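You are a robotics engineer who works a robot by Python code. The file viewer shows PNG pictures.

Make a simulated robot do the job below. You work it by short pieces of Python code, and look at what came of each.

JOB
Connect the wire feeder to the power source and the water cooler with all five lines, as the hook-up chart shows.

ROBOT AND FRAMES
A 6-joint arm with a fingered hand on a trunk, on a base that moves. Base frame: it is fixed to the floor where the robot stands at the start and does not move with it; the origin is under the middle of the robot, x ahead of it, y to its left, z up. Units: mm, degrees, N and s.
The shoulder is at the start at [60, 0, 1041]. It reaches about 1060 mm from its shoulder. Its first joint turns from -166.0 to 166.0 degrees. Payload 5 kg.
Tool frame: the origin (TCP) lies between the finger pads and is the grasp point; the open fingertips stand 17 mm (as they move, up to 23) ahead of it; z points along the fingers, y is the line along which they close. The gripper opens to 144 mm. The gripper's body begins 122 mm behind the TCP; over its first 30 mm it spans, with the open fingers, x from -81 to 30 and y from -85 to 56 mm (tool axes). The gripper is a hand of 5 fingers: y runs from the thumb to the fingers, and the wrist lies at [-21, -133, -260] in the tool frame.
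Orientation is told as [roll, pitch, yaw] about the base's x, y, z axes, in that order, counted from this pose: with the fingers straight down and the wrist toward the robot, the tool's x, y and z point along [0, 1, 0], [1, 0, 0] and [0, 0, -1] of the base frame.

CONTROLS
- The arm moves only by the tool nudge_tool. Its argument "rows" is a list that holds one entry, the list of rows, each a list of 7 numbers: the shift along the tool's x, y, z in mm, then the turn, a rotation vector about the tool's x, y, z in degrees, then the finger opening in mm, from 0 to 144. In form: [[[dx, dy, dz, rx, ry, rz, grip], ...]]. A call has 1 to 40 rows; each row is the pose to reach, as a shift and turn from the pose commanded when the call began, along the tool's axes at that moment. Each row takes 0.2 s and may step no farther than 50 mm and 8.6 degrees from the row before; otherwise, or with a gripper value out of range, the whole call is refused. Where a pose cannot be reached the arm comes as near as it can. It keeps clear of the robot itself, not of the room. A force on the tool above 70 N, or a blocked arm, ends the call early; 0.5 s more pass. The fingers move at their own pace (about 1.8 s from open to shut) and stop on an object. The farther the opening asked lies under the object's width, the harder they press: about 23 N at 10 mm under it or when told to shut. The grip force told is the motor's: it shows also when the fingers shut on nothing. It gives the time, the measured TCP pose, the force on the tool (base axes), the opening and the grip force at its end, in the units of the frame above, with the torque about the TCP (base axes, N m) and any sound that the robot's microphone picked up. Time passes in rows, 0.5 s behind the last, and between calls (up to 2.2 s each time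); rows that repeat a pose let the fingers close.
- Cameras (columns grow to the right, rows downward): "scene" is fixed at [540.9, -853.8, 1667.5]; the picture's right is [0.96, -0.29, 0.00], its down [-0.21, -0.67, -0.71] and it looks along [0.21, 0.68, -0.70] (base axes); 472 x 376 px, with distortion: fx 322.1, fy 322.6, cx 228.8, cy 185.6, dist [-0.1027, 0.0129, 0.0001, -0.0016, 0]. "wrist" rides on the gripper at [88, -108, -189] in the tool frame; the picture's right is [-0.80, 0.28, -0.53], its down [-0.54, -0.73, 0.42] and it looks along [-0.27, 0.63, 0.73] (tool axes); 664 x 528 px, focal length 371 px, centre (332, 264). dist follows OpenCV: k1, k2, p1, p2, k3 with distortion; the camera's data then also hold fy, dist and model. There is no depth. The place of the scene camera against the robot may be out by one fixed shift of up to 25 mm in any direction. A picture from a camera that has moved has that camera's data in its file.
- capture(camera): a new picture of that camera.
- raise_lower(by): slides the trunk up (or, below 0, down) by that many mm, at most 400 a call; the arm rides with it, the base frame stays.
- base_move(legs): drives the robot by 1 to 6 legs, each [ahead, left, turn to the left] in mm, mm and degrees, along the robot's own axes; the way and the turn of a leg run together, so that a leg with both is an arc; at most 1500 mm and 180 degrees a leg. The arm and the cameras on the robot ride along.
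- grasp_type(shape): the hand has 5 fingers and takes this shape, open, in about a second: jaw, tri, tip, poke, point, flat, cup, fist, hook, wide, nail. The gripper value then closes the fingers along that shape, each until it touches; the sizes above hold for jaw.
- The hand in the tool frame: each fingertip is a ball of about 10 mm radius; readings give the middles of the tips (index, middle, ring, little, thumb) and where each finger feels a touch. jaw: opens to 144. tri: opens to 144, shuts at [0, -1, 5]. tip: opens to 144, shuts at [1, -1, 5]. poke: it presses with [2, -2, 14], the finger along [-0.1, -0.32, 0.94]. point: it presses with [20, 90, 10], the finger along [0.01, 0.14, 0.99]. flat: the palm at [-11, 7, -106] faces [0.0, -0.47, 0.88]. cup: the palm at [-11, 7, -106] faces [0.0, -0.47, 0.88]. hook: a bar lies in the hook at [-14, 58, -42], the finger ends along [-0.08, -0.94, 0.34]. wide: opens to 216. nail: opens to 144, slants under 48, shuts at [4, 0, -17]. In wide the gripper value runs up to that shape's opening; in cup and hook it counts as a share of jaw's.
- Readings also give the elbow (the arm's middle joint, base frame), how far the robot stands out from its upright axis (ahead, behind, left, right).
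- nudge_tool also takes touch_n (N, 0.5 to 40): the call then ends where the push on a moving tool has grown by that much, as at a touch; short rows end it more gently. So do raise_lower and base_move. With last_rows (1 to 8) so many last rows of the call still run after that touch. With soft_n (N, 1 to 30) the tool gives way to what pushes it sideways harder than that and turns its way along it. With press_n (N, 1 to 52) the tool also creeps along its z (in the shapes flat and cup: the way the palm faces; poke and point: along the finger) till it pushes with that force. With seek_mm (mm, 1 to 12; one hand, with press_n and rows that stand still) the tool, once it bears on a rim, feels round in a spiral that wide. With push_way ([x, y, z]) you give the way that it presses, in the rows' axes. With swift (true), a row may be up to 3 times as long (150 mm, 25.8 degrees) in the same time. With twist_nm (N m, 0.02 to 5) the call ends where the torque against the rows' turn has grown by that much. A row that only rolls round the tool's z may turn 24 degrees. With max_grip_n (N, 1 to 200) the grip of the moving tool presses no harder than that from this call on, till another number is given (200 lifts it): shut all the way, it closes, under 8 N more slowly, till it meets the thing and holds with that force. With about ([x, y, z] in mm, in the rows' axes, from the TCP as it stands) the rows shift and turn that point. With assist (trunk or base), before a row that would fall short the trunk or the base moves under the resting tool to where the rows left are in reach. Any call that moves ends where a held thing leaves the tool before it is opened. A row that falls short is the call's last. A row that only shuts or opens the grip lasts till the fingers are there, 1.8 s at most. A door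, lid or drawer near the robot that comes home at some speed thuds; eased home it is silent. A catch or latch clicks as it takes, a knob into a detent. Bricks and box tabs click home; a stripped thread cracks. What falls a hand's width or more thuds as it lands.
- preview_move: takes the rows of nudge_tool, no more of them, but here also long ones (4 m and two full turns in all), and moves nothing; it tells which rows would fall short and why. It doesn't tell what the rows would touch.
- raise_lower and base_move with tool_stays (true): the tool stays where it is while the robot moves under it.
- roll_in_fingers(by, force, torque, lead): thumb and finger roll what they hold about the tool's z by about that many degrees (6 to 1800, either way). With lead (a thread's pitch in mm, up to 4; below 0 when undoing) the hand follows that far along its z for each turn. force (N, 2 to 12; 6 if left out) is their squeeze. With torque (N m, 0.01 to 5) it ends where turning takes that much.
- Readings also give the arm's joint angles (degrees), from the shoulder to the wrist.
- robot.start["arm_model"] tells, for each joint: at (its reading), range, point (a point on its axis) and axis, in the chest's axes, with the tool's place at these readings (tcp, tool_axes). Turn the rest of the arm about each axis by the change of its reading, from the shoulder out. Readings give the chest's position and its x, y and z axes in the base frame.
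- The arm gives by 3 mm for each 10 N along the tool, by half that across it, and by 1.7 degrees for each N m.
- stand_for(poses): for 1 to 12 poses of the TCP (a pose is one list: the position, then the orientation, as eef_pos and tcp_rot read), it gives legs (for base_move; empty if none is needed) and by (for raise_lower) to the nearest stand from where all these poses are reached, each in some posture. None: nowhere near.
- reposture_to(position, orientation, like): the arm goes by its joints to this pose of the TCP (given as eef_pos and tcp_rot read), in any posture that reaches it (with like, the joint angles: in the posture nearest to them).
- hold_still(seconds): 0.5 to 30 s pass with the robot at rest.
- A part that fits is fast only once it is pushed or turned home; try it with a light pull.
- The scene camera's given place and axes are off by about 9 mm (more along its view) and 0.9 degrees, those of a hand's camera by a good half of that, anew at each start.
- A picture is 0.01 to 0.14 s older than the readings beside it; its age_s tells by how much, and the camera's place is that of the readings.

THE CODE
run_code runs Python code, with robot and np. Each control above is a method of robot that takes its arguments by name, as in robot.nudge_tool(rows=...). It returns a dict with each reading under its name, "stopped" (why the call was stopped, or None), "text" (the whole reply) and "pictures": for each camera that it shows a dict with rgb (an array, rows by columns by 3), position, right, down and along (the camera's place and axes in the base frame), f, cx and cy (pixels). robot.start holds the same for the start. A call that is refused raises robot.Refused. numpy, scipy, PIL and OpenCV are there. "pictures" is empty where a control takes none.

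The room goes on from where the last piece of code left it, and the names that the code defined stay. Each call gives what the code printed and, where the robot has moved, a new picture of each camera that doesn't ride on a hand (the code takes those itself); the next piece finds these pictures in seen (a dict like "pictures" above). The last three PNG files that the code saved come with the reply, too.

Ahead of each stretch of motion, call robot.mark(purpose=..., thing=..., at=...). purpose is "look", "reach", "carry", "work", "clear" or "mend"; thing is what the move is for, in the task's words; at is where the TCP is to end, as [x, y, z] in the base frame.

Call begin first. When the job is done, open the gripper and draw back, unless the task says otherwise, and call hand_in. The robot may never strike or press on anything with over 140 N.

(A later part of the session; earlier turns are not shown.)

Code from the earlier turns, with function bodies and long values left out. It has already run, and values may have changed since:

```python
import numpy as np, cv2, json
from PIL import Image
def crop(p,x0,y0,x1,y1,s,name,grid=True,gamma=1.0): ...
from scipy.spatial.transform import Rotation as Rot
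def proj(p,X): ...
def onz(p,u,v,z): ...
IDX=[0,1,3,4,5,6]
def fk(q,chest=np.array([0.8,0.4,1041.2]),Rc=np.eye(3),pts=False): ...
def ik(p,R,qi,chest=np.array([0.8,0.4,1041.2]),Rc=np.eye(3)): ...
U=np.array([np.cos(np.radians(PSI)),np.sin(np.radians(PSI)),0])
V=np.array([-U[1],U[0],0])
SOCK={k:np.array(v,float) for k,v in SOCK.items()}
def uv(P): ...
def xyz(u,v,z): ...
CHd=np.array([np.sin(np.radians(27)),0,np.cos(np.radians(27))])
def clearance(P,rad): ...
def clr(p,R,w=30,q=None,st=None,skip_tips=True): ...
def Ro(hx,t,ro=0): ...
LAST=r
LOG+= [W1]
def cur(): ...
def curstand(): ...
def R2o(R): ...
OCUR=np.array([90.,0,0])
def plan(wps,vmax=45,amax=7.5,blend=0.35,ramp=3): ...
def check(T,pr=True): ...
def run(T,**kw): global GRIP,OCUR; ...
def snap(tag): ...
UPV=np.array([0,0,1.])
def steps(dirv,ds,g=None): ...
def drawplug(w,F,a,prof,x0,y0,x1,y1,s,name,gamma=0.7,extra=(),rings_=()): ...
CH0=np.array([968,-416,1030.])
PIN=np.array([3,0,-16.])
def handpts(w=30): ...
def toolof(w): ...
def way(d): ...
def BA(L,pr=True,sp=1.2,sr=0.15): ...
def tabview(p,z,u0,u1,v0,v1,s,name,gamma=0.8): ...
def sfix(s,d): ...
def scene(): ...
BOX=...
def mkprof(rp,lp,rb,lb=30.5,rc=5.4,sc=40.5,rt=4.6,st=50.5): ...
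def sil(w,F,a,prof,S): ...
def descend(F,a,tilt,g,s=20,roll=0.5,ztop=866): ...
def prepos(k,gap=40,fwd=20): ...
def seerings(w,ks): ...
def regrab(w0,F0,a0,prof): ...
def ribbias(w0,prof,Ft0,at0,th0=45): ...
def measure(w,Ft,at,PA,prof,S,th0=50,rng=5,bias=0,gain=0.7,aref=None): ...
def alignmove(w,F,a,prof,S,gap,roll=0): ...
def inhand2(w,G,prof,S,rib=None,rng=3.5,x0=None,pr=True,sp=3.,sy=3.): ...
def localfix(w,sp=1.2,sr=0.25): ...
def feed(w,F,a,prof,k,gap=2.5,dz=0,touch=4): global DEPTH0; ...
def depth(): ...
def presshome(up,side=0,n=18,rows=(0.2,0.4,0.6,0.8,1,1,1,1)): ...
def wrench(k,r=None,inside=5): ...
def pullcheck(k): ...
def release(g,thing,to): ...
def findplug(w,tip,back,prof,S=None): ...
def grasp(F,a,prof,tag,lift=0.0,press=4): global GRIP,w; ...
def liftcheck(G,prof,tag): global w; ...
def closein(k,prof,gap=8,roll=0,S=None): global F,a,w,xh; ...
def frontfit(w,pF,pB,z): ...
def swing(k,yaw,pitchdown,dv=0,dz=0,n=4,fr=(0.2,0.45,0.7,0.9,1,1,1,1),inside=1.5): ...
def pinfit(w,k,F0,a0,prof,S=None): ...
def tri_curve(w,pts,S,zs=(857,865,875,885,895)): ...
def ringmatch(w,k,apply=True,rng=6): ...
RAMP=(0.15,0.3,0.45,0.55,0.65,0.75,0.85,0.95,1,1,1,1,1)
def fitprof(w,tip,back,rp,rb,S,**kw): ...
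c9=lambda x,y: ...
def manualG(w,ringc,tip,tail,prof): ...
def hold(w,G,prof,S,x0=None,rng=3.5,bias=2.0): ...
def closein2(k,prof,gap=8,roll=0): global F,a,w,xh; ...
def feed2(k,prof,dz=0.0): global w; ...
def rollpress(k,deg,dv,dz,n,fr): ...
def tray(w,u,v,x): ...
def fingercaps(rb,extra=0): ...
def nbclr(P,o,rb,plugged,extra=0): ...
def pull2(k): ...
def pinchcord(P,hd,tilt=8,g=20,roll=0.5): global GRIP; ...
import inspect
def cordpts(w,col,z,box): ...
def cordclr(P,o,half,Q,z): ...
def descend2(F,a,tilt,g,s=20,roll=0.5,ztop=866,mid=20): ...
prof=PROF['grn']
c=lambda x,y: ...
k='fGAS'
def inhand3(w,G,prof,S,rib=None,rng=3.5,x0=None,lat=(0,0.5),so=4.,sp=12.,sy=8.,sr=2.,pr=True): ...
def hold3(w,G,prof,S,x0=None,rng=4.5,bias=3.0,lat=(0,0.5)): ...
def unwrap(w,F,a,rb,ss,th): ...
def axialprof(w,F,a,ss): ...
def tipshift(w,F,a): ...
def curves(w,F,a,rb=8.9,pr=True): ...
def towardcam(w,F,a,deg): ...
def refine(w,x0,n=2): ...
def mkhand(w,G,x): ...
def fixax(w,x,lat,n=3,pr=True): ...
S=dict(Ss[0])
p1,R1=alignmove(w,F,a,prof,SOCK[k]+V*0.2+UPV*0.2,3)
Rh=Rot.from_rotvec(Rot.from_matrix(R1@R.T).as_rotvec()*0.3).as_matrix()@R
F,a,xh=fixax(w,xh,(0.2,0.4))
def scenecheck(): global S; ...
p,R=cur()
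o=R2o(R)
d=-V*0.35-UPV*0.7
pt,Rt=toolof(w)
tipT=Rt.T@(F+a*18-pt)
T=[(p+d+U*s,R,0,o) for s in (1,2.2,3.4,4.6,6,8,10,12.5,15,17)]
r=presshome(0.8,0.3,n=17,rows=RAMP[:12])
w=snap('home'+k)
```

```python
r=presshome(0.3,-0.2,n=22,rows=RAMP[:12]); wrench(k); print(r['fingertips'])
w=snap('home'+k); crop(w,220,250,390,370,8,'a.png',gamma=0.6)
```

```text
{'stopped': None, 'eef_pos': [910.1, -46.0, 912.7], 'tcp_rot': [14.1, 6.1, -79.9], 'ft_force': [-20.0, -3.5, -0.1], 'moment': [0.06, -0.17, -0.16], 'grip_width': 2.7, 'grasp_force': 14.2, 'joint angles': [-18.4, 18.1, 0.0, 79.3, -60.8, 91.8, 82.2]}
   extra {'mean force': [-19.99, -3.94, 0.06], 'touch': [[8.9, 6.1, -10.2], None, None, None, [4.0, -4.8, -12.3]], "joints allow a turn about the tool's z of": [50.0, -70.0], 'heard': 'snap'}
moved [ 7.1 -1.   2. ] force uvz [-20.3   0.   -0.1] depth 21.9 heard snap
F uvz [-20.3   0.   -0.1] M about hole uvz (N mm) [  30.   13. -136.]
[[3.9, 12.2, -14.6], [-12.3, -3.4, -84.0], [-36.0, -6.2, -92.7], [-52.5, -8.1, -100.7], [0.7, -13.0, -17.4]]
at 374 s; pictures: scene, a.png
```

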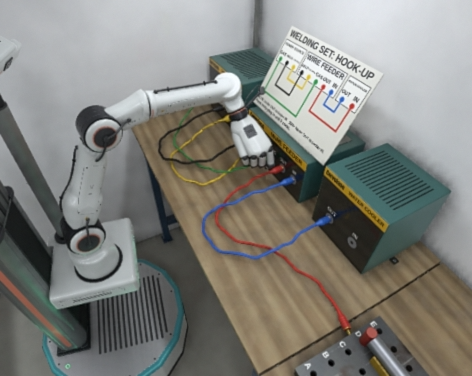

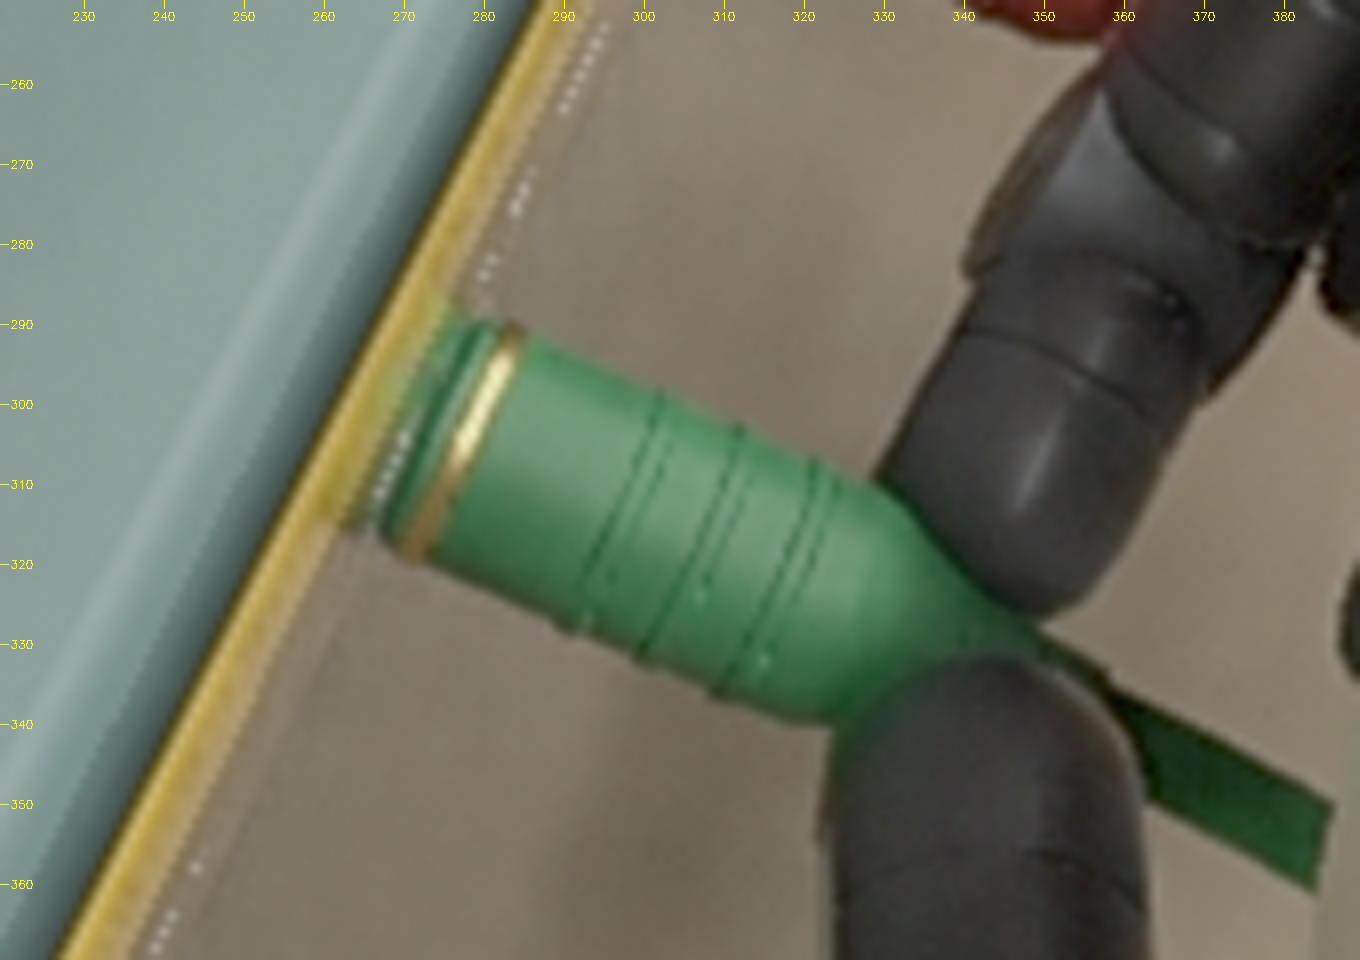

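```python
r=pull2(k)
w=snap('pull'+k); crop(w,220,250,390,370,8,'a.png',gamma=0.6)
p,R=cur(); P=p+R@PIN
for g in (0,4,6,8): print(g,nbclr(P,OCUR,3.5,{'fCTRL':'yel','fOUT':'red'},extra=g))
S=scene(); tabview(S,857,500,960,-950,-150,1.5,'t.png'); Image.fromarray(w['rgb']).save('w.png')
```

```text
{'stopped': None, 'eef_pos': [905.8, -45.7, 912.7], 'tcp_rot': [14.0, 5.8, -79.3], 'ft_force': [3.9, 0.4, -0.5], 'moment': [-0.03, 0.09, 0.01], 'grip_width': 1.7, 'grasp_force': 14.5, 'joint angles': [-18.6, 17.1, 0.0, 80.4, -60.9, 91.6, 82.1]}
   extra {'mean force': [3.29, 0.61, -0.14], 'touch': [[6.6, 5.3, -12.2], None, None, None, [6.8, -5.3, -11.1]], "joints allow a turn about the tool's z of": [60.0, -70.0]}
   pinch uv [ 883.  -204.8  928.9] o [10.7 14.   5.8] aim [ 876.7 -206.   928.8] [10.1 14.1  6.1]
pull: moved [-4.2  1.   0. ] mean force uvz [ 3.3  0.  -0.1] heard None
0 {'fCTRL': (15.6, 'thumb1.0'), 'fOUT': (18.5, 'index1.5')}
4 {'fCTRL': (13.5, 'thumb1.0'), 'fOUT': (15.9, 'index1.5')}
6 {'fCTRL': (12.6, 'thumb1.0'), 'fOUT': (14.5, 'index1.3')}
8 {'fCTRL': (11.8, 'thumb1.0'), 'fOUT': (13.1, 'index1.3')}
at 375 s; pictures: scene, a.png, t.png, w.png
```

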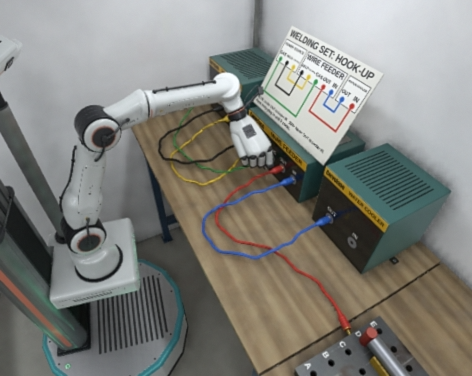

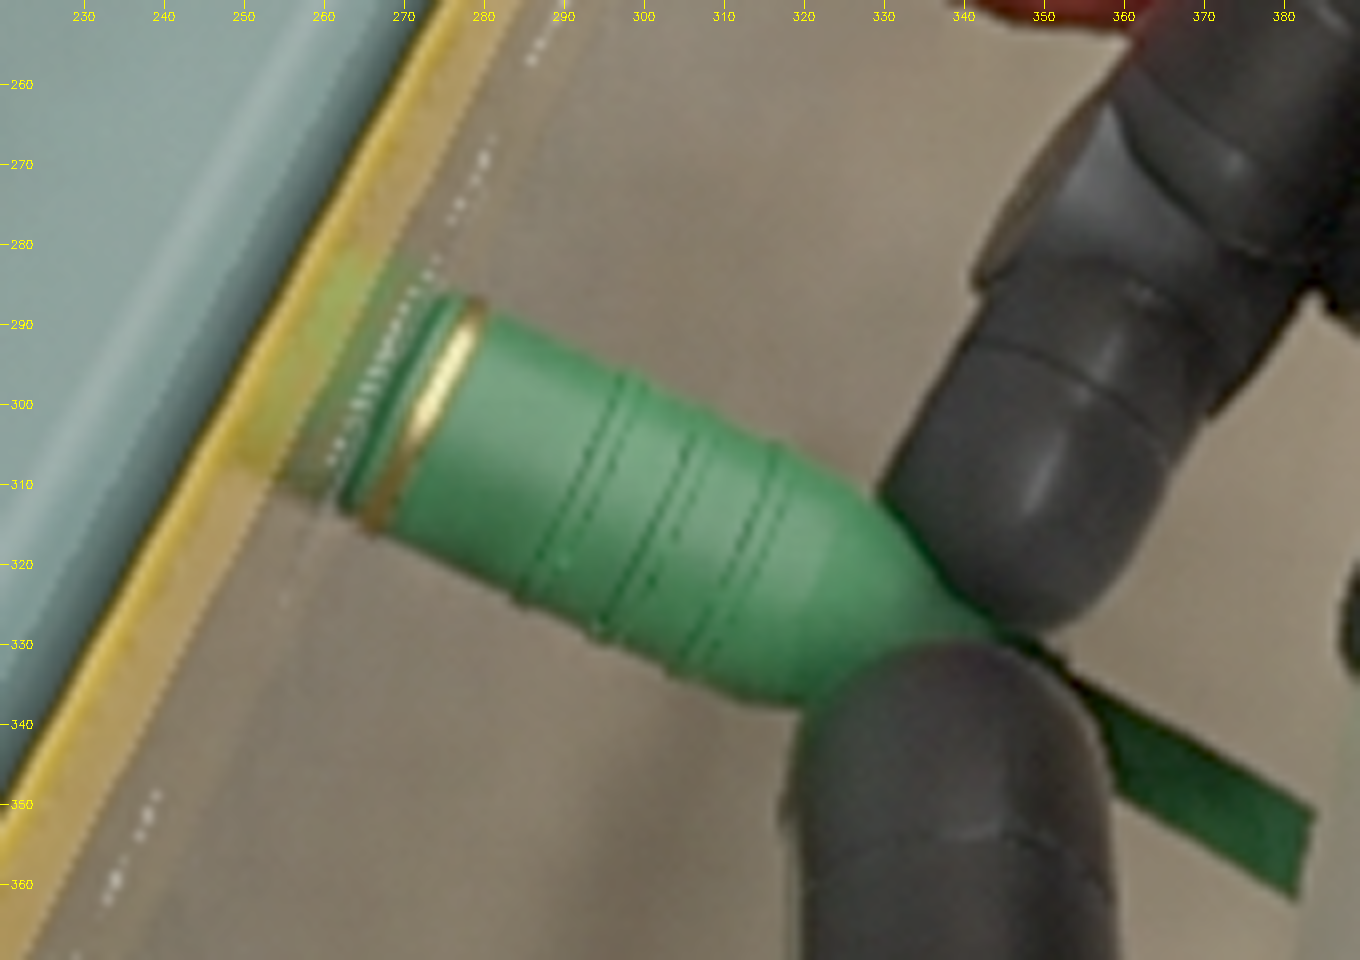

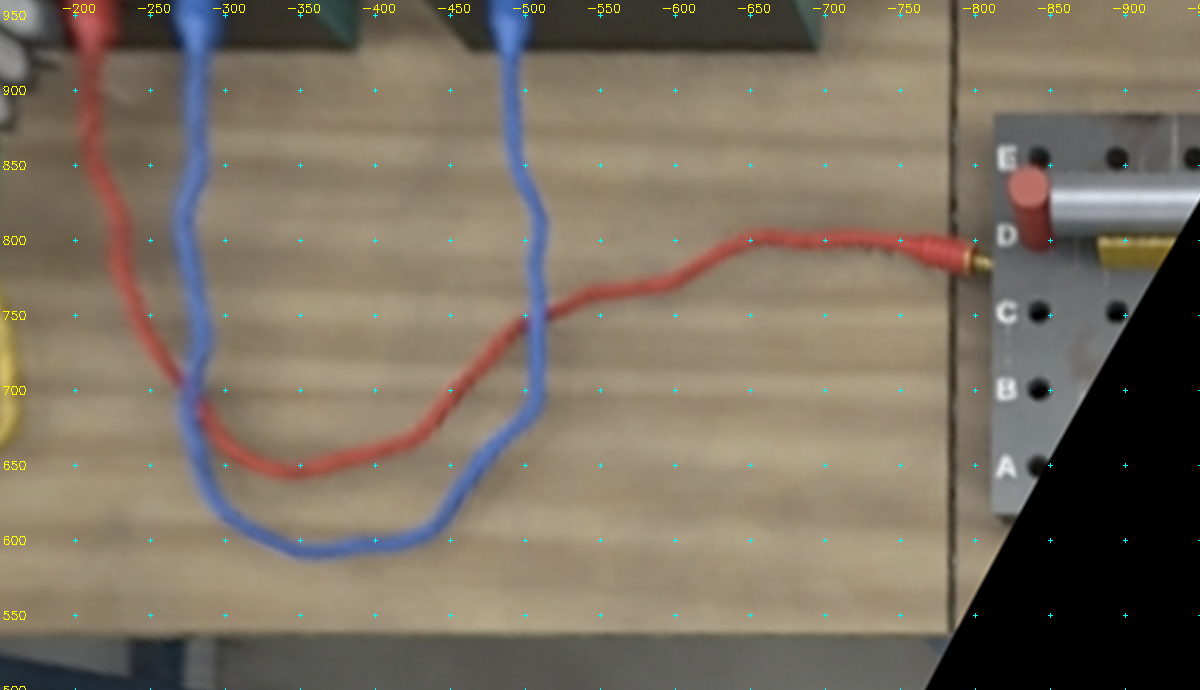

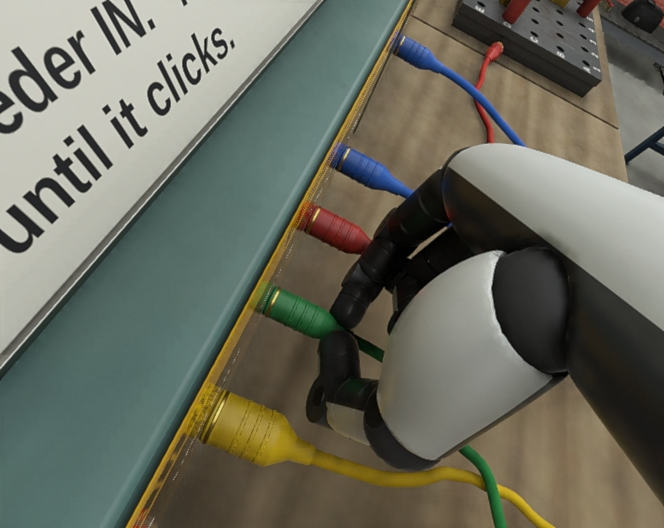

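```python
st=curstand(); q0=np.array(LAST['joint angles'])
def tryp(P,o,g=30):
    p,R=cur(); P0=p+R@PIN; o0=R2o(R); q=q0.copy()
    for s in np.linspace(0,1,12)[1:]:
        oo=o0+(np.array(o)-o0)*s; RR=Ro(*oo); pp=P0+(P-P0)*s-RR@PIN; q,e=ik(pp,RR,q,**st)
    return round(e,1),clr(pp,RR,g,q,st),np.round(q[IDX]).tolist()
P=xyz(790,-777,861)
for hd in (-110,-100,-92):
    for tilt in (8,14,20,26,32):
        print(hd,tilt,tryp(P,(hd,tilt,3)))
for tilt in (8,14,20,26):
    for roll in (0,10,20,28):
        print('ins',tilt,roll,tryp(SOCK['cIN']-U*18,(10,tilt,roll),20),nbclr(SOCK['cIN']-U*18,(10,tilt,roll),9.9,{'cOUT':'blu'}))
```

```text
-110 8 (np.float64(319.8), (-23.0, 'fixture', 3), [-9.0, 90.0, 2.0, -152.0, 164.0, 172.0])
-110 14 (np.float64(326.0), (-16.0, 'fixture', 3), [-11.0, 90.0, 2.0, -157.0, 164.0, 172.0])
-110 20 (np.float64(332.9), (-10.0, 'cooler', 19), [-12.0, 90.0, 2.0, -162.0, 164.0, 172.0])
-110 26 (np.float64(340.6), (-30.0, 'cooler', 19), [-13.0, 90.0, 2.0, -164.0, 164.0, 172.0])
-110 32 (np.float64(350.4), (-48.0, 'cooler', 19), [-13.0, 90.0, 2.0, -164.0, 164.0, 172.0])
-100 8 (np.float64(275.2), (-14.0, 'fixture', 3), [-11.0, 90.0, 2.0, -152.0, 164.0, 172.0])
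-100 14 (np.float64(282.3), (-11.0, 'cooler', 19), [-12.0, 90.0, 2.0, -157.0, 164.0, 172.0])
-100 20 (np.float64(290.7), (-36.0, 'cooler', 19), [-14.0, 90.0, 2.0, -161.0, 164.0, 172.0])
-100 26 (np.float64(300.3), (-59.0, 'cooler', 19), [-15.0, 90.0, 2.0, -164.0, 164.0, 172.0])
-100 32 (np.float64(312.0), (-65.0, 'cooler', 19), [-15.0, 89.0, 2.0, -164.0, 164.0, 172.0])
-92 8 (np.float64(240.5), (-7.0, 'fixture', 3), [-12.0, 90.0, 2.0, -153.0, 164.0, 172.0])
-92 14 (np.float64(248.6), (-28.0, 'cooler', 19), [-13.0, 90.0, 2.0, -157.0, 164.0, 172.0])
-92 20 (np.float64(258.5), (-52.0, 'cooler', 19), [-15.0, 90.0, 2.0, -160.0, 164.0, 172.0])
-92 26 (np.float64(270.0), (-65.0, 'cooler', 19), [-16.0, 90.0, 2.0, -164.0, 164.0, 172.0])
-92 32 (np.float64(283.4), (-65.0, 'cooler', 19), [-16.0, 89.0, 2.0, -164.0, 164.0, 172.0])
ins 8 0 (np.float64(9.9), (-0.0, 'cooler', 20), [-28.0, 78.0, 18.0, -113.0, 106.0, 172.0]) {}
ins 8 10 (np.float64(2.5), (-0.0, 'cooler', 3), [-25.0, 86.0, 2.0, -109.0, 119.0, 161.0]) {}
ins 8 20 (np.float64(22.2), (-0.0, 'cooler', 3), [-22.0, 86.0, 2.0, -102.0, 123.0, 158.0]) {}
ins 8 28 (np.float64(37.7), (-0.0, 'cooler', 3), [-20.0, 86.0, 2.0, -97.0, 126.0, 156.0]) {}
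ins 14 0 (np.float64(29.3), (5.0, 'cooler', 20), [-27.0, 79.0, 15.0, -109.0, 105.0, 172.0]) {}
ins 14 10 (np.float64(4.5), (9.0, 'cooler', 5), [-24.0, 76.0, 20.0, -100.0, 104.0, 172.0]) {}
ins 14 20 (np.float64(5.8), (9.0, 'cooler', 5), [-21.0, 86.0, 2.0, -98.0, 120.0, 162.0]) {}
ins 14 28 (np.float64(21.2), (9.0, 'cooler', 5), [-19.0, 86.0, 2.0, -93.0, 123.0, 160.0]) {}
ins 20 0 (np.float64(48.5), (8.0, 'cooler', 20), [-26.0, 81.0, 12.0, -105.0, 104.0, 172.0]) {}
ins 20 10 (np.float64(24.3), (10.0, 'cooler', 5), [-23.0, 77.0, 19.0, -95.0, 102.0, 172.0]) {}
ins 20 20 (np.float64(0.2), (10.0, 'cooler', 5), [-20.0, 76.0, 21.0, -88.0, 104.0, 172.0]) {}
ins 20 28 (np.float64(4.5), (10.0, 'cooler', 5), [-18.0, 86.0, 2.0, -89.0, 120.0, 163.0]) {}
ins 26 0 (np.float64(67.1), (11.0, 'cooler', 1), [-25.0, 86.0, 2.0, -104.0, 107.0, 172.0]) {}
ins 26 10 (np.float64(43.5), (11.0, 'cooler', 1), [-21.0, 75.0, 23.0, -88.0, 96.0, 172.0]) {}
ins 26 20 (np.float64(20.3), (11.0, 'cooler', 1), [-19.0, 75.0, 22.0, -83.0, 100.0, 172.0]) {}
ins 26 28 (np.float64(3.0), (11.0, 'cooler', 1), [-17.0, 76.0, 21.0, -79.0, 104.0, 172.0]) {}
at 375 s; pictures: none, as the robot has not moved
```

```python
print(curstand(),BOX,CH0,CHd)
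print({k_:v_ for k_,v_ in LAST.items() if k_ not in ('text','pictures')})
wg=[x for x in LOG if x['tag']=='abovegrnR'][-1]
for px in ((185,107),(350,178),(362,183),(250,63),(20,33),(277,290)): print(px,uv(onz(wg,*px,0)))
tabview(wg,0,-600,800,-1800,100,0.6,'t.png')
```

```text
{'chest': array([ 217.8, -129.9,  862.2]), 'Rc': array([[ 1.,  0.,  0.],
       [-0.,  1.,  0.],
       [-0., -0.,  1.]])} {'table': ([538, -1600, 800], [1180, 364, 850.0]), 'feeder': ([np.float64(930.3368346133578), -385, 850], [1185, -28, 1027]), 'PS': ([np.float64(930.3368346133578), 34, 850], [1185, 333, 1098]), 'cooler': ([np.float64(930.3368346133578), -692, 850], [1185, -459, 1077]), 'wall': ([-1000, 364, 0], [1300, 500, 2500]), 'fixture': ([600, -1300, 850], [900, -800, 970])} [ 968. -416. 1030.] [0.5 0.  0.9]
{'stopped': None, 'time_s': 375.0, 'eef_pos': [905.8, -45.7, 912.7], 'tcp_rot': [14.0, 5.8, -79.3], 'ft_force': [3.9, 0.4, -0.5], 'mean force': [3.29, 0.61, -0.14], 'moment': [-0.03, 0.09, 0.01], 'grip_width': 1.7, 'grasp_force': 14.5, 'shape': 'nail', 'fingertips': [[4.8, 11.2, -15.2], [-12.3, -3.4, -84.0], [-36.0, -6.2, -92.7], [-52.5, -8.1, -100.7], [2.7, -13.2, -16.6]], 'touch': [[6.6, 5.3, -12.2], None, None, None, [6.8, -5.3, -11.1]], 'joint angles': [-18.6, 17.1, 0.0, 80.4, -60.9, 91.6, 82.1], 'elbow': [411.0, -90.1, 1188.5], "joints allow a turn about the tool's z of": [60.0, -70.0], 'trunk travel left (down, up)': [-270.0, 320.0], 'robot x, y, heading': [217.8, -133.1, -0.1], 'stands out': [719.0, 319.0, 319.0, 319.0], 'chest position': [217.8, -129.9, 862.2], 'chest axes': [[1.0, -0.0031, -0.0014], [0.0031, 1.0, -0.0009], [0.0014, 0.0008, 1.0]]}
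(185, 107) [ -643.1 -1464.5     0. ]
(350, 178) [-649.1 -572.5    0. ]
(362, 183) [-650.5 -512.5    0. ]
(250, 63) [-1238.8 -1473.3     0. ]
(20, 33) [ -658.6 -2514.9     0. ]
(277, 290) [  47.1 -554.3    0. ]
at 375 s; pictures: t.png
```

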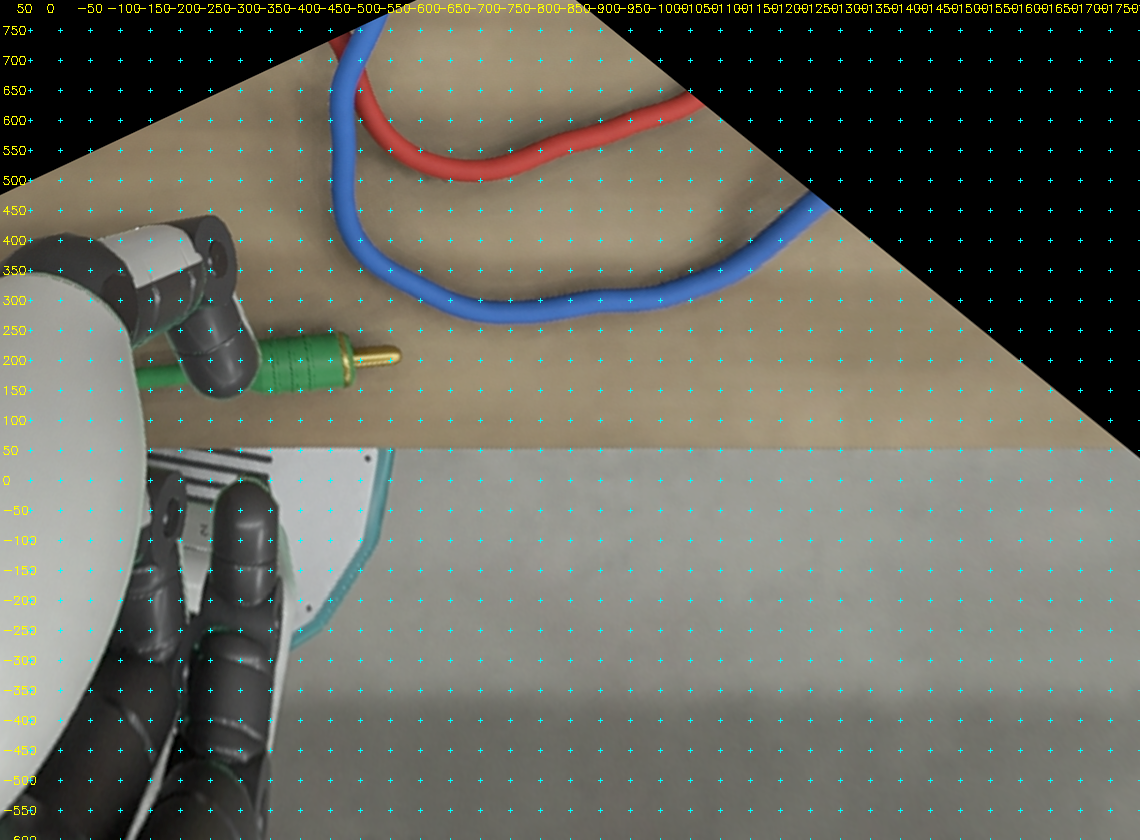

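```python
SH=np.array([45,-296,0.]); st2=dict(st); st2['chest']=st['chest']+SH
def tryseq(seq,g=24):
    p,R=cur(); P0=p+R@PIN+SH; o0=R2o(R); q=q0.copy()
    for i,(P,o) in enumerate(seq):
        E=0; cm=(999,); mx=0
        for s in np.linspace(0,1,10)[1:]:
            oo=o0+(np.array(o)-o0)*s; RR=Ro(*oo); pp=P0+(P-P0)*s-RR@PIN; q,e=ik(pp,RR,q,**st2); E=max(E,e); cm=min(cm,clr(pp,RR,g,q,st2)); mx=max(mx,q[5])
        R_=Ro(*o); H=handpts(g); c=clearance(P-R_@PIN+H[:,:3]@R_.T,H[:,3])
        print(uv(P),o,'err',round(E,1),cm,'cooler',round(c['cooler'][0]),c['cooler'][1],'q',np.round(q[IDX]).tolist(),round(mx)); P0=P; o0=np.array(o,float)
tryseq([(xyz(800,-560,970),(-20,18,5)),(xyz(786,-622,905),(-48,20,2)),(xyz(786,-622,861),(-48,20,2)),(xyz(700,-600,880),(-55,18,2)),(xyz(605,-575,880),(-60,16,2)),(xyz(610,-580,915),(-58,18,3)),
 (xyz(715,-680,907),(-45,24,1)),(xyz(715,-680,861),(-45,24,1)),(xyz(780,-640,930),(0,24,8)),(SOCK['cIN']-U*20,(10,24,12))])
for roll in (0,5,10,15,20): 
    for tilt in (22,26,30):
        R_=Ro(10,tilt,roll); H=handpts(20); c=clearance(SOCK['cIN']-U*18-R_@PIN+H[:,:3]@R_.T,H[:,3]); Pc=SOCK['cIN']-U*18-R_@PIN+H[:,:3]@R_.T
        print(roll,tilt,round(c['cooler'][0]),c['cooler'][1],'cam',uv(Pc[20]),'wrist',uv(Pc[19]))
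```

```text
[ 800. -560.  970.] (-20, 18, 5) err 129.8 (40.0, 'cooler', 20) cooler 82 20 q [-56.0, 65.0, 25.0, -153.0, 164.0, 172.0] 164
[ 786. -622.  905.] (-48, 20, 2) err 217.0 (26.0, 'cooler', 20) cooler 26 20 q [-46.0, 73.0, 21.0, -155.0, 164.0, 172.0] 164
[ 786. -622.  861.] (-48, 20, 2) err 228.4 (9.0, 'table', 9) cooler 22 20 q [-46.0, 79.0, 18.0, -154.0, 164.0, 172.0] 164
[ 700. -600.  880.] (-55, 18, 2) err 264.1 (11.0, 'table', 9) cooler 97 19 q [-40.0, 57.0, 47.0, -147.0, 164.0, 172.0] 164
[ 605. -575.  880.] (-60, 16, 2) err 283.5 (28.0, 'table', 1) cooler 177 19 q [-33.0, 36.0, 71.0, -141.0, 164.0, 172.0] 164
[ 610. -580.  915.] (-58, 18, 3) err 282.0 (32.0, 'table', 1) cooler 190 19 q [-34.0, 33.0, 69.0, -142.0, 164.0, 172.0] 164
[ 715. -680.  907.] (-45, 24, 1) err 265.2 (53.0, 'table', 9) cooler 101 20 q [-40.0, 64.0, 33.0, -155.0, 164.0, 172.0] 164
[ 715. -680.  861.] (-45, 24, 1) err 230.9 (7.0, 'table', 9) cooler 99 20 q [-39.0, 69.0, 30.0, -154.0, 164.0, 172.0] 164
[ 780. -640.  930.] (0, 24, 8) err 218.7 (15.0, 'table', 9) cooler 114 20 q [-47.0, 62.0, 30.0, -132.0, 148.0, 172.0] 164
[ 910.1 -625.6  922.3] (10, 24, 12) err 160.0 (12.0, 'cooler', 5) cooler 10 4 q [-48.0, 82.0, 2.0, -124.0, 142.0, 172.0] 149
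0 22 8 4 cam [ 927.7 -517.6 1110.9] wrist [ 798.5 -492.5 1139.6]
0 26 8 4 cam [ 914.5 -517.6 1111.5] wrist [ 783.7 -492.4 1131.1]
0 30 8 4 cam [ 901.3 -517.6 1111.2] wrist [ 769.4 -492.4 1121.6]
5 22 8 4 cam [ 927.7 -534.4 1119.6] wrist [ 798.5 -511.9 1150.3]
5 26 8 4 cam [ 914.5 -534.5 1120.2] wrist [ 783.6 -511.2 1141.9]
5 30 8 4 cam [ 901.3 -534.4 1119.9] wrist [ 769.4 -510.3 1132.5]
10 22 8 4 cam [ 927.6 -552.  1126.8] wrist [ 798.5 -532.2 1159.4]
10 26 8 4 cam [ 914.4 -552.1 1127.4] wrist [ 783.6 -530.7 1151. ]
10 30 8 4 cam [ 901.2 -552.  1127.1] wrist [ 769.4 -529.1 1141.7]
15 22 8 4 cam [ 927.6 -570.1 1132.4] wrist [ 798.5 -553.2 1166.6]
15 26 8 4 cam [ 914.4 -570.2 1133. ] wrist [ 783.6 -551.  1158.4]
15 30 8 4 cam [ 901.2 -570.1 1132.7] wrist [ 769.4 -548.6 1149.3]
20 22 8 4 cam [ 927.6 -588.6 1136.4] wrist [ 798.5 -574.8 1172. ]
20 26 8 4 cam [ 914.4 -588.8 1137. ] wrist [ 783.6 -571.9 1164. ]
20 30 8 4 cam [ 901.2 -588.7 1136.7] wrist [ 769.3 -568.6 1155.1]
at 375 s; pictures: none, as the robot has not moved
```

```python
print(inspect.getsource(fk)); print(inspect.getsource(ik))
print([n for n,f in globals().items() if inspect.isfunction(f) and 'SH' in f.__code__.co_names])
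print(robot.start['arm_model'])
print(fk(q0,**st)[0],cur()[0])
```

```text
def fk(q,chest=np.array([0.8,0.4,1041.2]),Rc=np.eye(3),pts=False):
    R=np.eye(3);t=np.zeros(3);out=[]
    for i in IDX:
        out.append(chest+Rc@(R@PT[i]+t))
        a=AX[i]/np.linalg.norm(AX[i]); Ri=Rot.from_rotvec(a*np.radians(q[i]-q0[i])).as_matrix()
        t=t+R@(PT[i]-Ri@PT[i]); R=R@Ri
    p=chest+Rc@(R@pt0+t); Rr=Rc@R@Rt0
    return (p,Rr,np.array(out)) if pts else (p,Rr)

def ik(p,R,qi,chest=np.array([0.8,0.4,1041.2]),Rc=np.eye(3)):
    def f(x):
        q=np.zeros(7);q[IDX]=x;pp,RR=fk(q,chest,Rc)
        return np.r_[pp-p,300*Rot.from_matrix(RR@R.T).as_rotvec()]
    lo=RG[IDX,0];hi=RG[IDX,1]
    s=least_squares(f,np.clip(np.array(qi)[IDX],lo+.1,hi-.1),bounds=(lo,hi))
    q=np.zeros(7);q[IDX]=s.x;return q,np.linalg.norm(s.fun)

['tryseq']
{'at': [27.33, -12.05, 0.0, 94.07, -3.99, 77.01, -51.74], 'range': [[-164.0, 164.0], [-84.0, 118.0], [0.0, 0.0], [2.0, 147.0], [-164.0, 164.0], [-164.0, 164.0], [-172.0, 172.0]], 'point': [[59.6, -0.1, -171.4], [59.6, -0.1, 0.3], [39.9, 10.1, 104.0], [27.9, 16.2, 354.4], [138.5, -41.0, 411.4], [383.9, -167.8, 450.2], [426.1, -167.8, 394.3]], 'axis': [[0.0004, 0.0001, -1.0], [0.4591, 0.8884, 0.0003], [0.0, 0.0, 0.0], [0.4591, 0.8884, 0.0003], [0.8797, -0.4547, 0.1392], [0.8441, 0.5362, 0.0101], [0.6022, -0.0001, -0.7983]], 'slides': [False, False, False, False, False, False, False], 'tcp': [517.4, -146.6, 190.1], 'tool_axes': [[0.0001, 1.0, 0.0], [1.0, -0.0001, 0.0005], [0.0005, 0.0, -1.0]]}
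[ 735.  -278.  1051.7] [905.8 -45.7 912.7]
at 375 s; pictures: none, as the robot has not moved
```

```python
q0=np.array(robot.start['arm_model']['at']); QN=np.array(LAST['joint angles'])
print(fk(QN,**st)[0],cur()[0])
def tryseq(seq,g=24,shift=np.zeros(3)):
    s2=dict(st); s2['chest']=st['chest']+shift
    p,R=cur(); P0=p+R@PIN+shift; o0=R2o(R); q=QN.copy()
    for i,(P,o) in enumerate(seq):
        E=0; cm=(999,); mx=0
        for s in np.linspace(0,1,10)[1:]:
            oo=o0+(np.array(o)-o0)*s; RR=Ro(*oo); pp=P0+(P-P0)*s-RR@PIN; q,e=ik(pp,RR,q,**s2); E=max(E,e); cm=min(cm,clr(pp,RR,g,q,s2)); mx=max(mx,q[5])
        R_=Ro(*o); H=handpts(g); c_=clearance(P-R_@PIN+H[:,:3]@R_.T,H[:,3])
        print(uv(P),o,'err',round(E,1),cm,'cooler',round(c_['cooler'][0]),c_['cooler'][1],'q',np.round(q[IDX]).tolist(),round(mx)); P0=P; o0=np.array(o,float)
seq=[(xyz(820,-205,985),(10,16,6)),(xyz(800,-560,970),(-20,18,5)),(xyz(786,-622,905),(-48,20,2)),(xyz(786,-622,861),(-48,20,2)),(xyz(700,-600,880),(-55,18,2)),(xyz(605,-575,880),(-60,16,2)),(xyz(610,-580,915),(-58,18,3)),
 (xyz(715,-680,907),(-45,24,1)),(xyz(715,-680,861),(-45,24,1)),(xyz(780,-640,930),(0,24,8)),(SOCK['cIN']-U*15,(10,24,12))]
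tryseq(seq)
print('direct')
for hd in (-100,-92):
    for tilt in (8,14):
        tryseq([(xyz(820,-205,985),(10,16,6)),(xyz(740,-700,990),(-60,10,5)),(xyz(791,-773,861),(hd,tilt,3))])
```

```text
[904.2 -45.  913.7] [905.8 -45.7 912.7]
[ 820. -205.  985.] (10, 16, 6) err 0.0 (44.0, 'feeder', 5) cooler 212 6 q [-20.0, 6.0, 88.0, -63.0, 95.0, 81.0] 95
[ 800. -560.  970.] (-20, 18, 5) err 0.0 (82.0, 'cooler', 20) cooler 82 20 q [14.0, 20.0, 71.0, -62.0, 92.0, 79.0] 94
[ 786. -622.  905.] (-48, 20, 2) err 0.0 (26.0, 'cooler', 20) cooler 26 20 q [16.0, 36.0, 58.0, -75.0, 110.0, 95.0] 110
[ 786. -622.  861.] (-48, 20, 2) err 0.0 (9.0, 'table', 9) cooler 22 20 q [16.0, 37.0, 64.0, -72.0, 104.0, 101.0] 110
[ 700. -600.  880.] (-55, 18, 2) err 0.0 (11.0, 'table', 9) cooler 97 19 q [18.0, 25.0, 79.0, -71.0, 106.0, 105.0] 106
[ 605. -575.  880.] (-60, 16, 2) err 0.0 (28.0, 'table', 1) cooler 177 19 q [21.0, 12.0, 95.0, -69.0, 105.0, 108.0] 106
[ 610. -580.  915.] (-58, 18, 3) err 0.0 (32.0, 'table', 1) cooler 190 19 q [21.0, 10.0, 93.0, -70.0, 105.0, 105.0] 105
[ 715. -680.  907.] (-45, 24, 1) err 0.0 (53.0, 'table', 9) cooler 101 20 q [23.0, 26.0, 75.0, -71.0, 92.0, 102.0] 104
[ 715. -680.  861.] (-45, 24, 1) err 0.0 (7.0, 'table', 9) cooler 99 20 q [23.0, 27.0, 80.0, -69.0, 86.0, 109.0] 91
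[ 780. -640.  930.] (0, 24, 8) err 0.0 (15.0, 'table', 9) cooler 114 20 q [28.0, 16.0, 84.0, -37.0, 58.0, 65.0] 82
[ 915.1 -625.6  922.3] (10, 24, 12) err 0.0 (7.0, 'cooler', 5) cooler 5 4 q [24.0, 37.0, 54.0, -31.0, 69.0, 51.0] 69
direct
[ 820. -205.  985.] (10, 16, 6) err 0.0 (44.0, 'feeder', 5) cooler 212 6 q [-20.0, 6.0, 88.0, -63.0, 95.0, 81.0] 95
[ 740. -700.  990.] (-60, 10, 5) err 27.1 (79.0, 'fixture', 5) cooler 112 20 q [26.0, 55.0, 12.0, -104.0, 156.0, 44.0] 156
[ 791. -773.  861.] (-100, 8, 3) err 117.4 (-10.0, 'fixture', 3) cooler 9 19 q [30.0, 66.0, 12.0, -89.0, 154.0, 87.0] 158
[ 820. -205.  985.] (10, 16, 6) err 0.0 (44.0, 'feeder', 5) cooler 212 6 q [-20.0, 6.0, 88.0, -63.0, 95.0, 81.0] 95
[ 740. -700.  990.] (-60, 10, 5) err 27.1 (79.0, 'fixture', 5) cooler 112 20 q [26.0, 55.0, 12.0, -104.0, 156.0, 44.0] 156
[ 791. -773.  861.] (-100, 14, 3) err 109.4 (-18.0, 'cooler', 19) cooler -15 19 q [28.0, 67.0, 12.0, -91.0, 151.0, 92.0] 157
[ 820. -205.  985.] (10, 16, 6) err 0.0 (44.0, 'feeder', 5) cooler 212 6 q [-20.0, 6.0, 88.0, -63.0, 95.0, 81.0] 95
[ 740. -700.  990.] (-60, 10, 5) err 27.1 (79.0, 'fixture', 5) cooler 112 20 q [26.0, 55.0, 12.0, -104.0, 156.0, 44.0] 156
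[ 791. -773.  861.] (-92, 8, 3) err 106.2 (-8.0, 'cooler', 19) cooler -7 19 q [29.0, 66.0, 12.0, -88.0, 150.0, 83.0] 156
[ 820. -205.  985.] (10, 16, 6) err 0.0 (44.0, 'feeder', 5) cooler 212 6 q [-20.0, 6.0, 88.0, -63.0, 95.0, 81.0] 95
[ 740. -700.  990.] (-60, 10, 5) err 27.1 (79.0, 'fixture', 5) cooler 112 20 q [26.0, 55.0, 12.0, -104.0, 156.0, 44.0] 156
[ 791. -773.  861.] (-92, 14, 3) err 96.2 (-31.0, 'cooler', 19) cooler -31 19 q [28.0, 67.0, 12.0, -90.0, 147.0, 88.0] 156
at 375 s; pictures: none, as the robot has not moved
```

```python
robot.mark(purpose="clear",thing="green plug in feeder GAS",at=[float(x) for x in cur()[0]-cur()[1][:,2]*58])
r=run(steps(UPV,[-1.5],g=20),max_grip_n=200)
print(r['fingertips'])
p,R=cur(); P0=p+R@PIN; o0=R2o(R); W1=P0-R[:,2]*62-U*8
T=plan([(W1,o0,20),(xyz(810,-400,990),(-8,17,5),22),(xyz(786,-600,950),(-40,20,3),24),(xyz(786,-622,905),(-48,20,2),24)],vmax=45)
ms,E,cm=check(T); assert E<1 and cm[0]>8
THING="red line's cord (to draw its free plug away from the cooler)"
robot.mark(purpose="reach",thing=THING,at=[float(x) for x in T[-1][0]-UPV*44])
r=run(T)
w=snap('aboveredcord'); Image.fromarray(w['rgb']).save('w.png'); tabview(w,855,650,900,-850,-520,3.5,'t.png')
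```

```text
{'stopped': None, 'eef_pos': [904.1, -47.0, 909.9], 'tcp_rot': [13.9, 5.9, -79.4], 'ft_force': [0.9, 0.2, 0.1], 'moment': [0.05, -0.01, 0.0], 'grip_width': 14.6, 'grasp_force': 0.0, 'joint angles': [-18.5, 17.0, 0.0, 80.8, -60.8, 91.2, 82.4]}
   extra {"joints allow a turn about the tool's z of": [60.0, -70.0]}
   pinch uv [ 881.1 -205.8  926.1] o [10.6 13.9  5.9] aim [ 883.  -204.8  927.4] [10.7 14.   5.8]
[[3.3, 20.8, -15.5], [-12.2, -4.3, -71.8], [-35.7, -9.3, -84.5], [-52.4, -11.2, -89.4], [2.6, -20.9, -17.0]]
rows 14 maxstep 6 err 0.0 q5min 93 clear (26.0, 'cooler', 20) qend [ 16.  36.  58. -75. 110.  95.]
{'stopped': None, 'eef_pos': [886.4, -475.9, 889.4], 'tcp_rot': [19.9, 2.2, -138.0], 'ft_force': [-0.1, 0.1, -0.9], 'moment': [0.0, 0.02, -0.06], 'grip_width': 22.5, 'grasp_force': 0.1, 'joint angles': [15.9, 36.2, 0.0, 58.0, -74.9, 110.5, 94.4]}
   extra {"joints allow a turn about the tool's z of": [30.0, -100.0]}
   pinch uv [ 787.8 -621.5  905.5] o [-48.   19.9   2.2] aim [ 786. -622.  905.] [-48.  20.   2.]
at 380 s; pictures: scene, w.png, t.png
```

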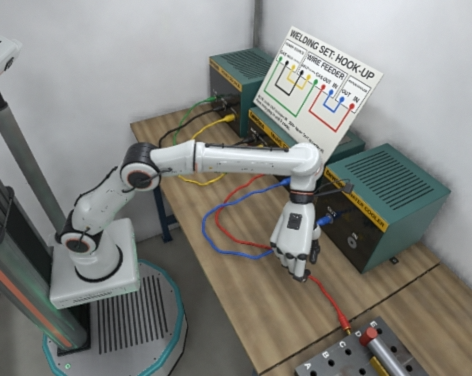

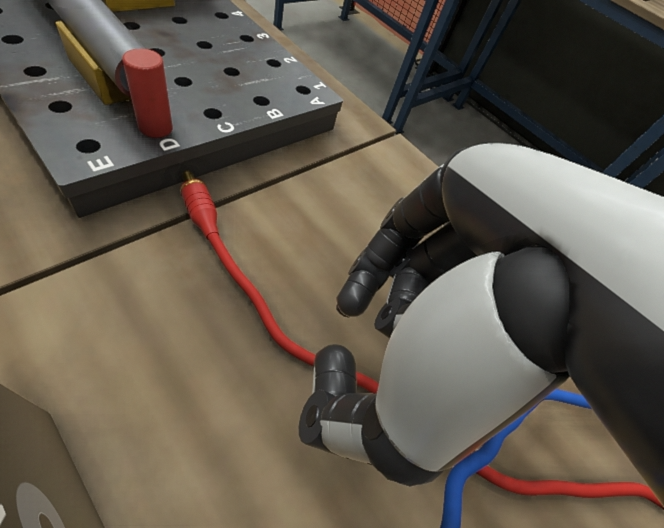

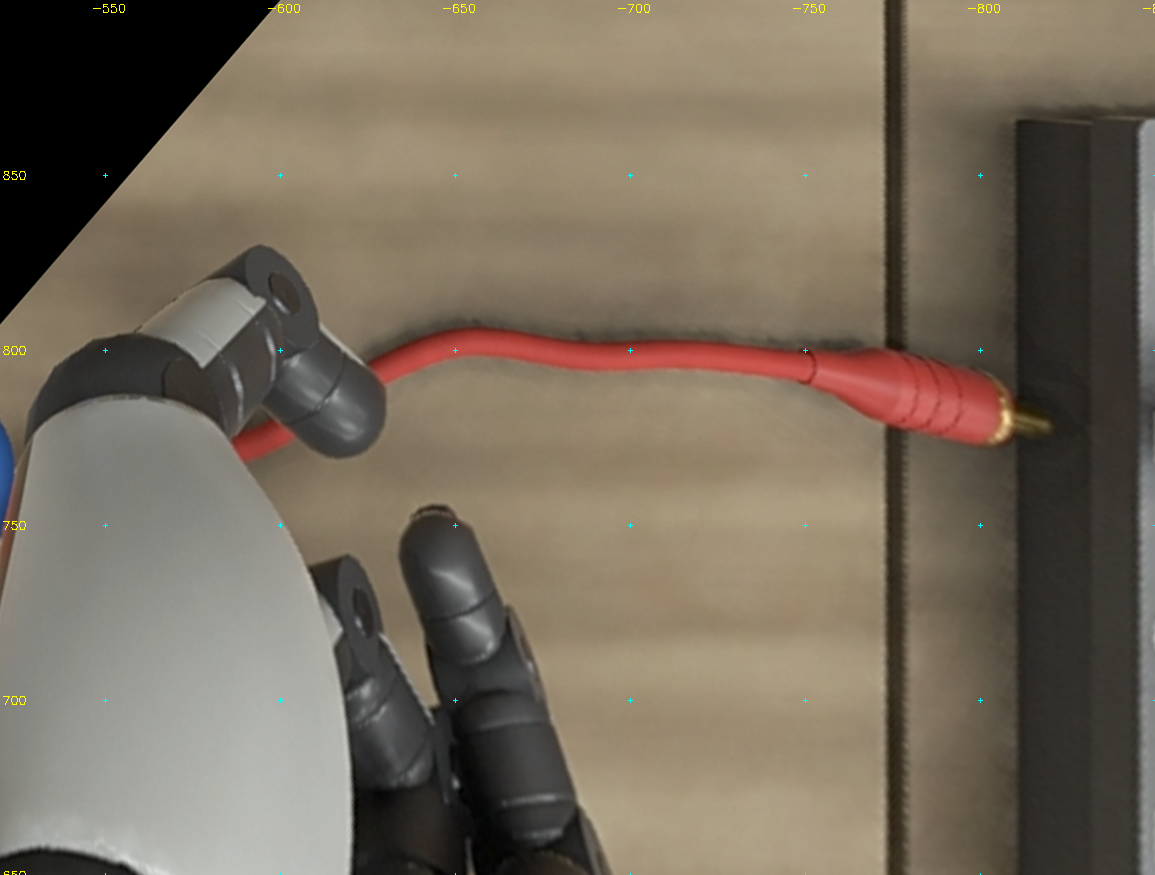

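```python
Pq=xyz(790,-622,855)
R_=Ro(-50,19,1); print(clr(Pq+UPV*6-R_@PIN,R_,22)); H=handpts(22); print(clearance(Pq+UPV*6-R_@PIN+H[:,:3]@R_.T,H[:,3])['cooler'])
r=pinchcord(Pq,-50,19,22,1)
w=snap('pinchred'); crop(w,230,260,420,400,7,'a.png',gamma=0.6); print(uv(cur()[0]+cur()[1]@PIN))
```

```text
(8.0, 'table', 1)
(np.float64(11.949166107094243), np.int64(20))
rows 5 maxstep 1 err 0.0 q5min 110 clear (11.0, 'cooler', 20) qend [ 15.  40.  58. -75. 110.  98.]
{'stopped': None, 'eef_pos': [889.5, -475.2, 849.3], 'tcp_rot': [19.0, 0.9, -139.9], 'ft_force': [0.3, 0.0, -1.9], 'moment': [0.0, -0.05, 0.04], 'grip_width': 22.5, 'grasp_force': 0.1, 'joint angles': [15.5, 39.5, 0.0, 58.4, -75.0, 110.2, 97.7]}
   extra {"joints allow a turn about the tool's z of": [30.0, -100.0]}
   pinch uv [ 791.4 -621.3  865.4] o [-49.9  19.    0.9] aim [ 791.1 -621.2  866. ] [-50.  19.   1.]
{'stopped': "stopped in row 7: the force on the tool changed by as much as was asked; the commanded pose now lies on the row's line, as far along as the tool got", 'eef_pos': [887.4, -474.7, 846.0], 'tcp_rot': [19.0, 0.9, -139.8], 'ft_force': [-0.8, 0.5, 1.3], 'moment': [-0.02, 0.03, 0.01], 'grip_width': 22.7, 'grasp_force': 0.1, 'joint angles': [15.5, 39.3, 0.0, 59.4, -74.6, 109.3, 98.6]}
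   extra {'touch': [[-3.1, 14.0, -7.3], None, None, None, None], "joints allow a turn about the tool's z of": [30.0, -100.0], 'stopped in row 7': "the force on the tool changed by as much as was asked; the commanded pose now lies on the row's line, as far along as the tool got"}
   pinch uv [ 789.5 -620.5  862.1] o [-49.8  19.    0.9] aim [ 791.4 -621.3  852.8] [-49.9  19.    0.9]
{'stopped': None, 'eef_pos': [887.4, -474.4, 845.8], 'tcp_rot': [19.1, 0.9, -139.8], 'ft_force': [-0.1, 1.0, 3.8], 'moment': [0.01, 0.0, -0.01], 'grip_width': 0.0, 'grasp_force': 10.8, 'joint angles': [15.5, 39.2, 0.0, 59.6, -74.4, 109.1, 98.9]}
   extra {'mean force': [-0.22, 0.31, 3.98], 'touch': [[-0.8, 0.9, -5.7], None, None, None, [-2.0, -4.7, -7.8]], "joints allow a turn about the tool's z of": [30.0, -100.0]}
[[5.6, 8.0, -14.9], [-12.5, -4.4, -79.6], [-34.8, -8.5, -90.0], [-50.5, -9.3, -95.7], [4.4, -12.9, -18.2]]
[ 789.5 -620.1  861.9]
at 385 s; pictures: scene, a.png
```

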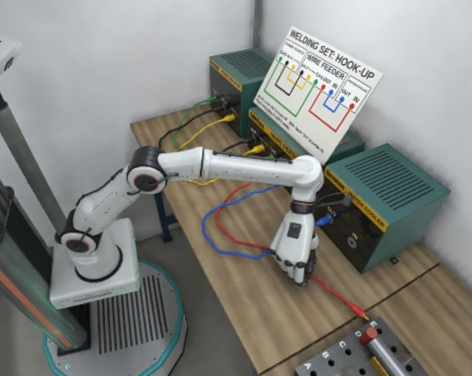

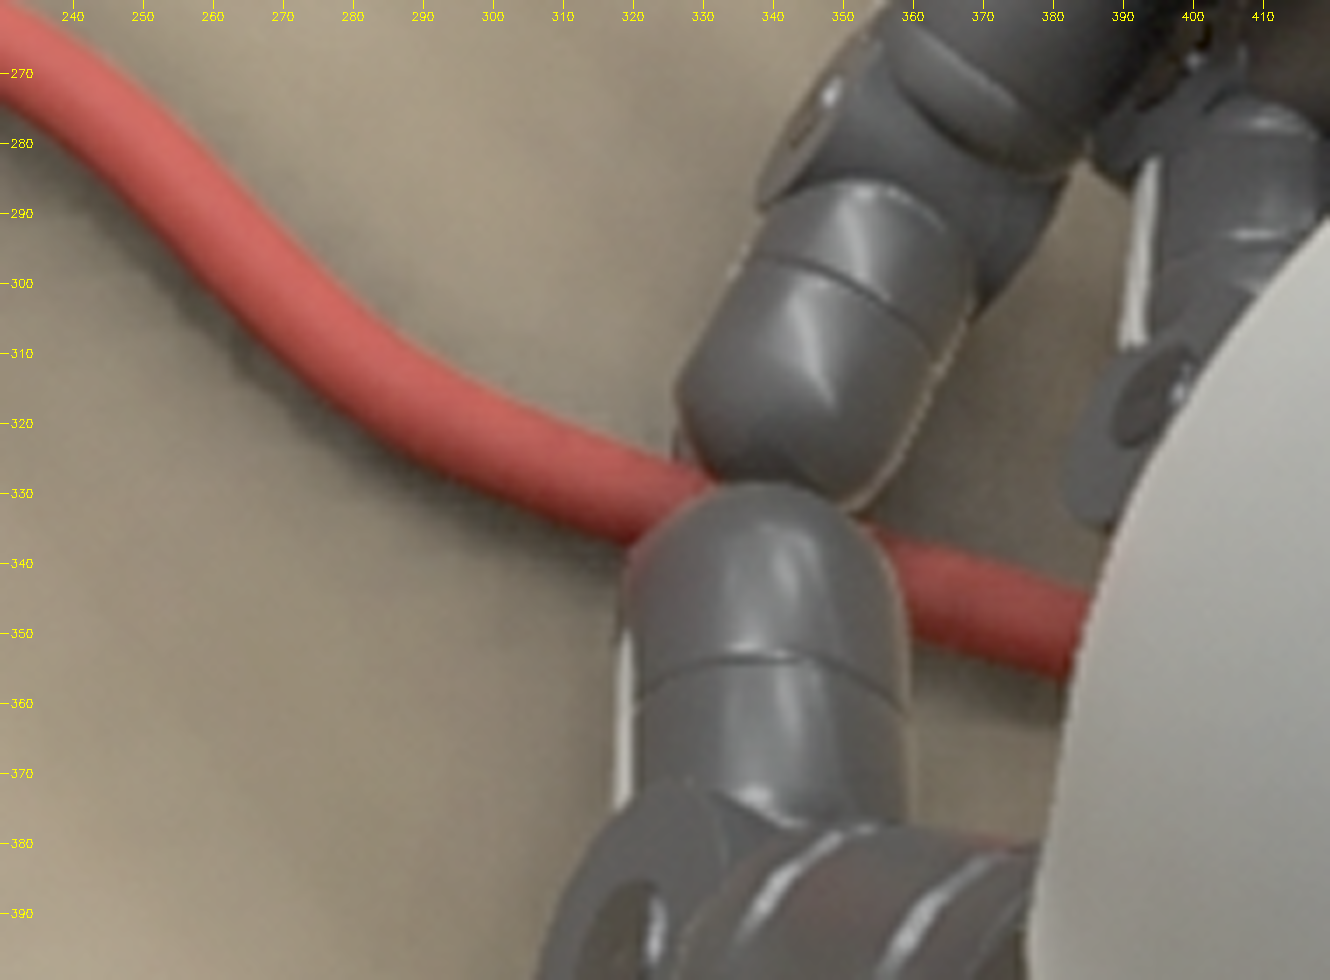

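```python
T=plan([(xyz(776,-606,878),(-50,19,1),0),(xyz(700,-590,884),(-52,17,2),0),(xyz(615,-585,877),(-52,16,2),0)],vmax=28)
ms,E,cm=check(T); assert E<1
robot.mark(purpose="work",thing="red line (draw its free plug away from the cooler)",at=[float(x) for x in T[-1][0]])
r=run(T)
w=snap('dragred'); Image.fromarray(w['rgb']).save('w.png'); S=scene(); tabview(S,857,500,960,-950,-150,1.5,'t.png')
```

```text
rows 9 maxstep 6 err 0.0 q5min 98 clear (15.0, 'table', 1) qend [ 22.  11.  97. -68.  98. 105.]
{'stopped': None, 'eef_pos': [708.1, -468.1, 857.7], 'tcp_rot': [16.0, 1.6, -142.2], 'ft_force': [-0.6, 0.0, -0.5], 'moment': [-0.03, -0.04, -0.01], 'grip_width': 0.0, 'grasp_force': 4.2, 'joint angles': [21.4, 11.4, 0.0, 97.2, -67.8, 97.6, 106.0]}
   extra {"joints allow a turn about the tool's z of": [110.0, -90.0]}
   pinch uv [ 614.4 -583.4  873.9] o [-52.2  16.    1.6] aim [ 615. -585.  877.] [-52.  16.   2.]
at 387 s; pictures: scene, w.png, t.png
```

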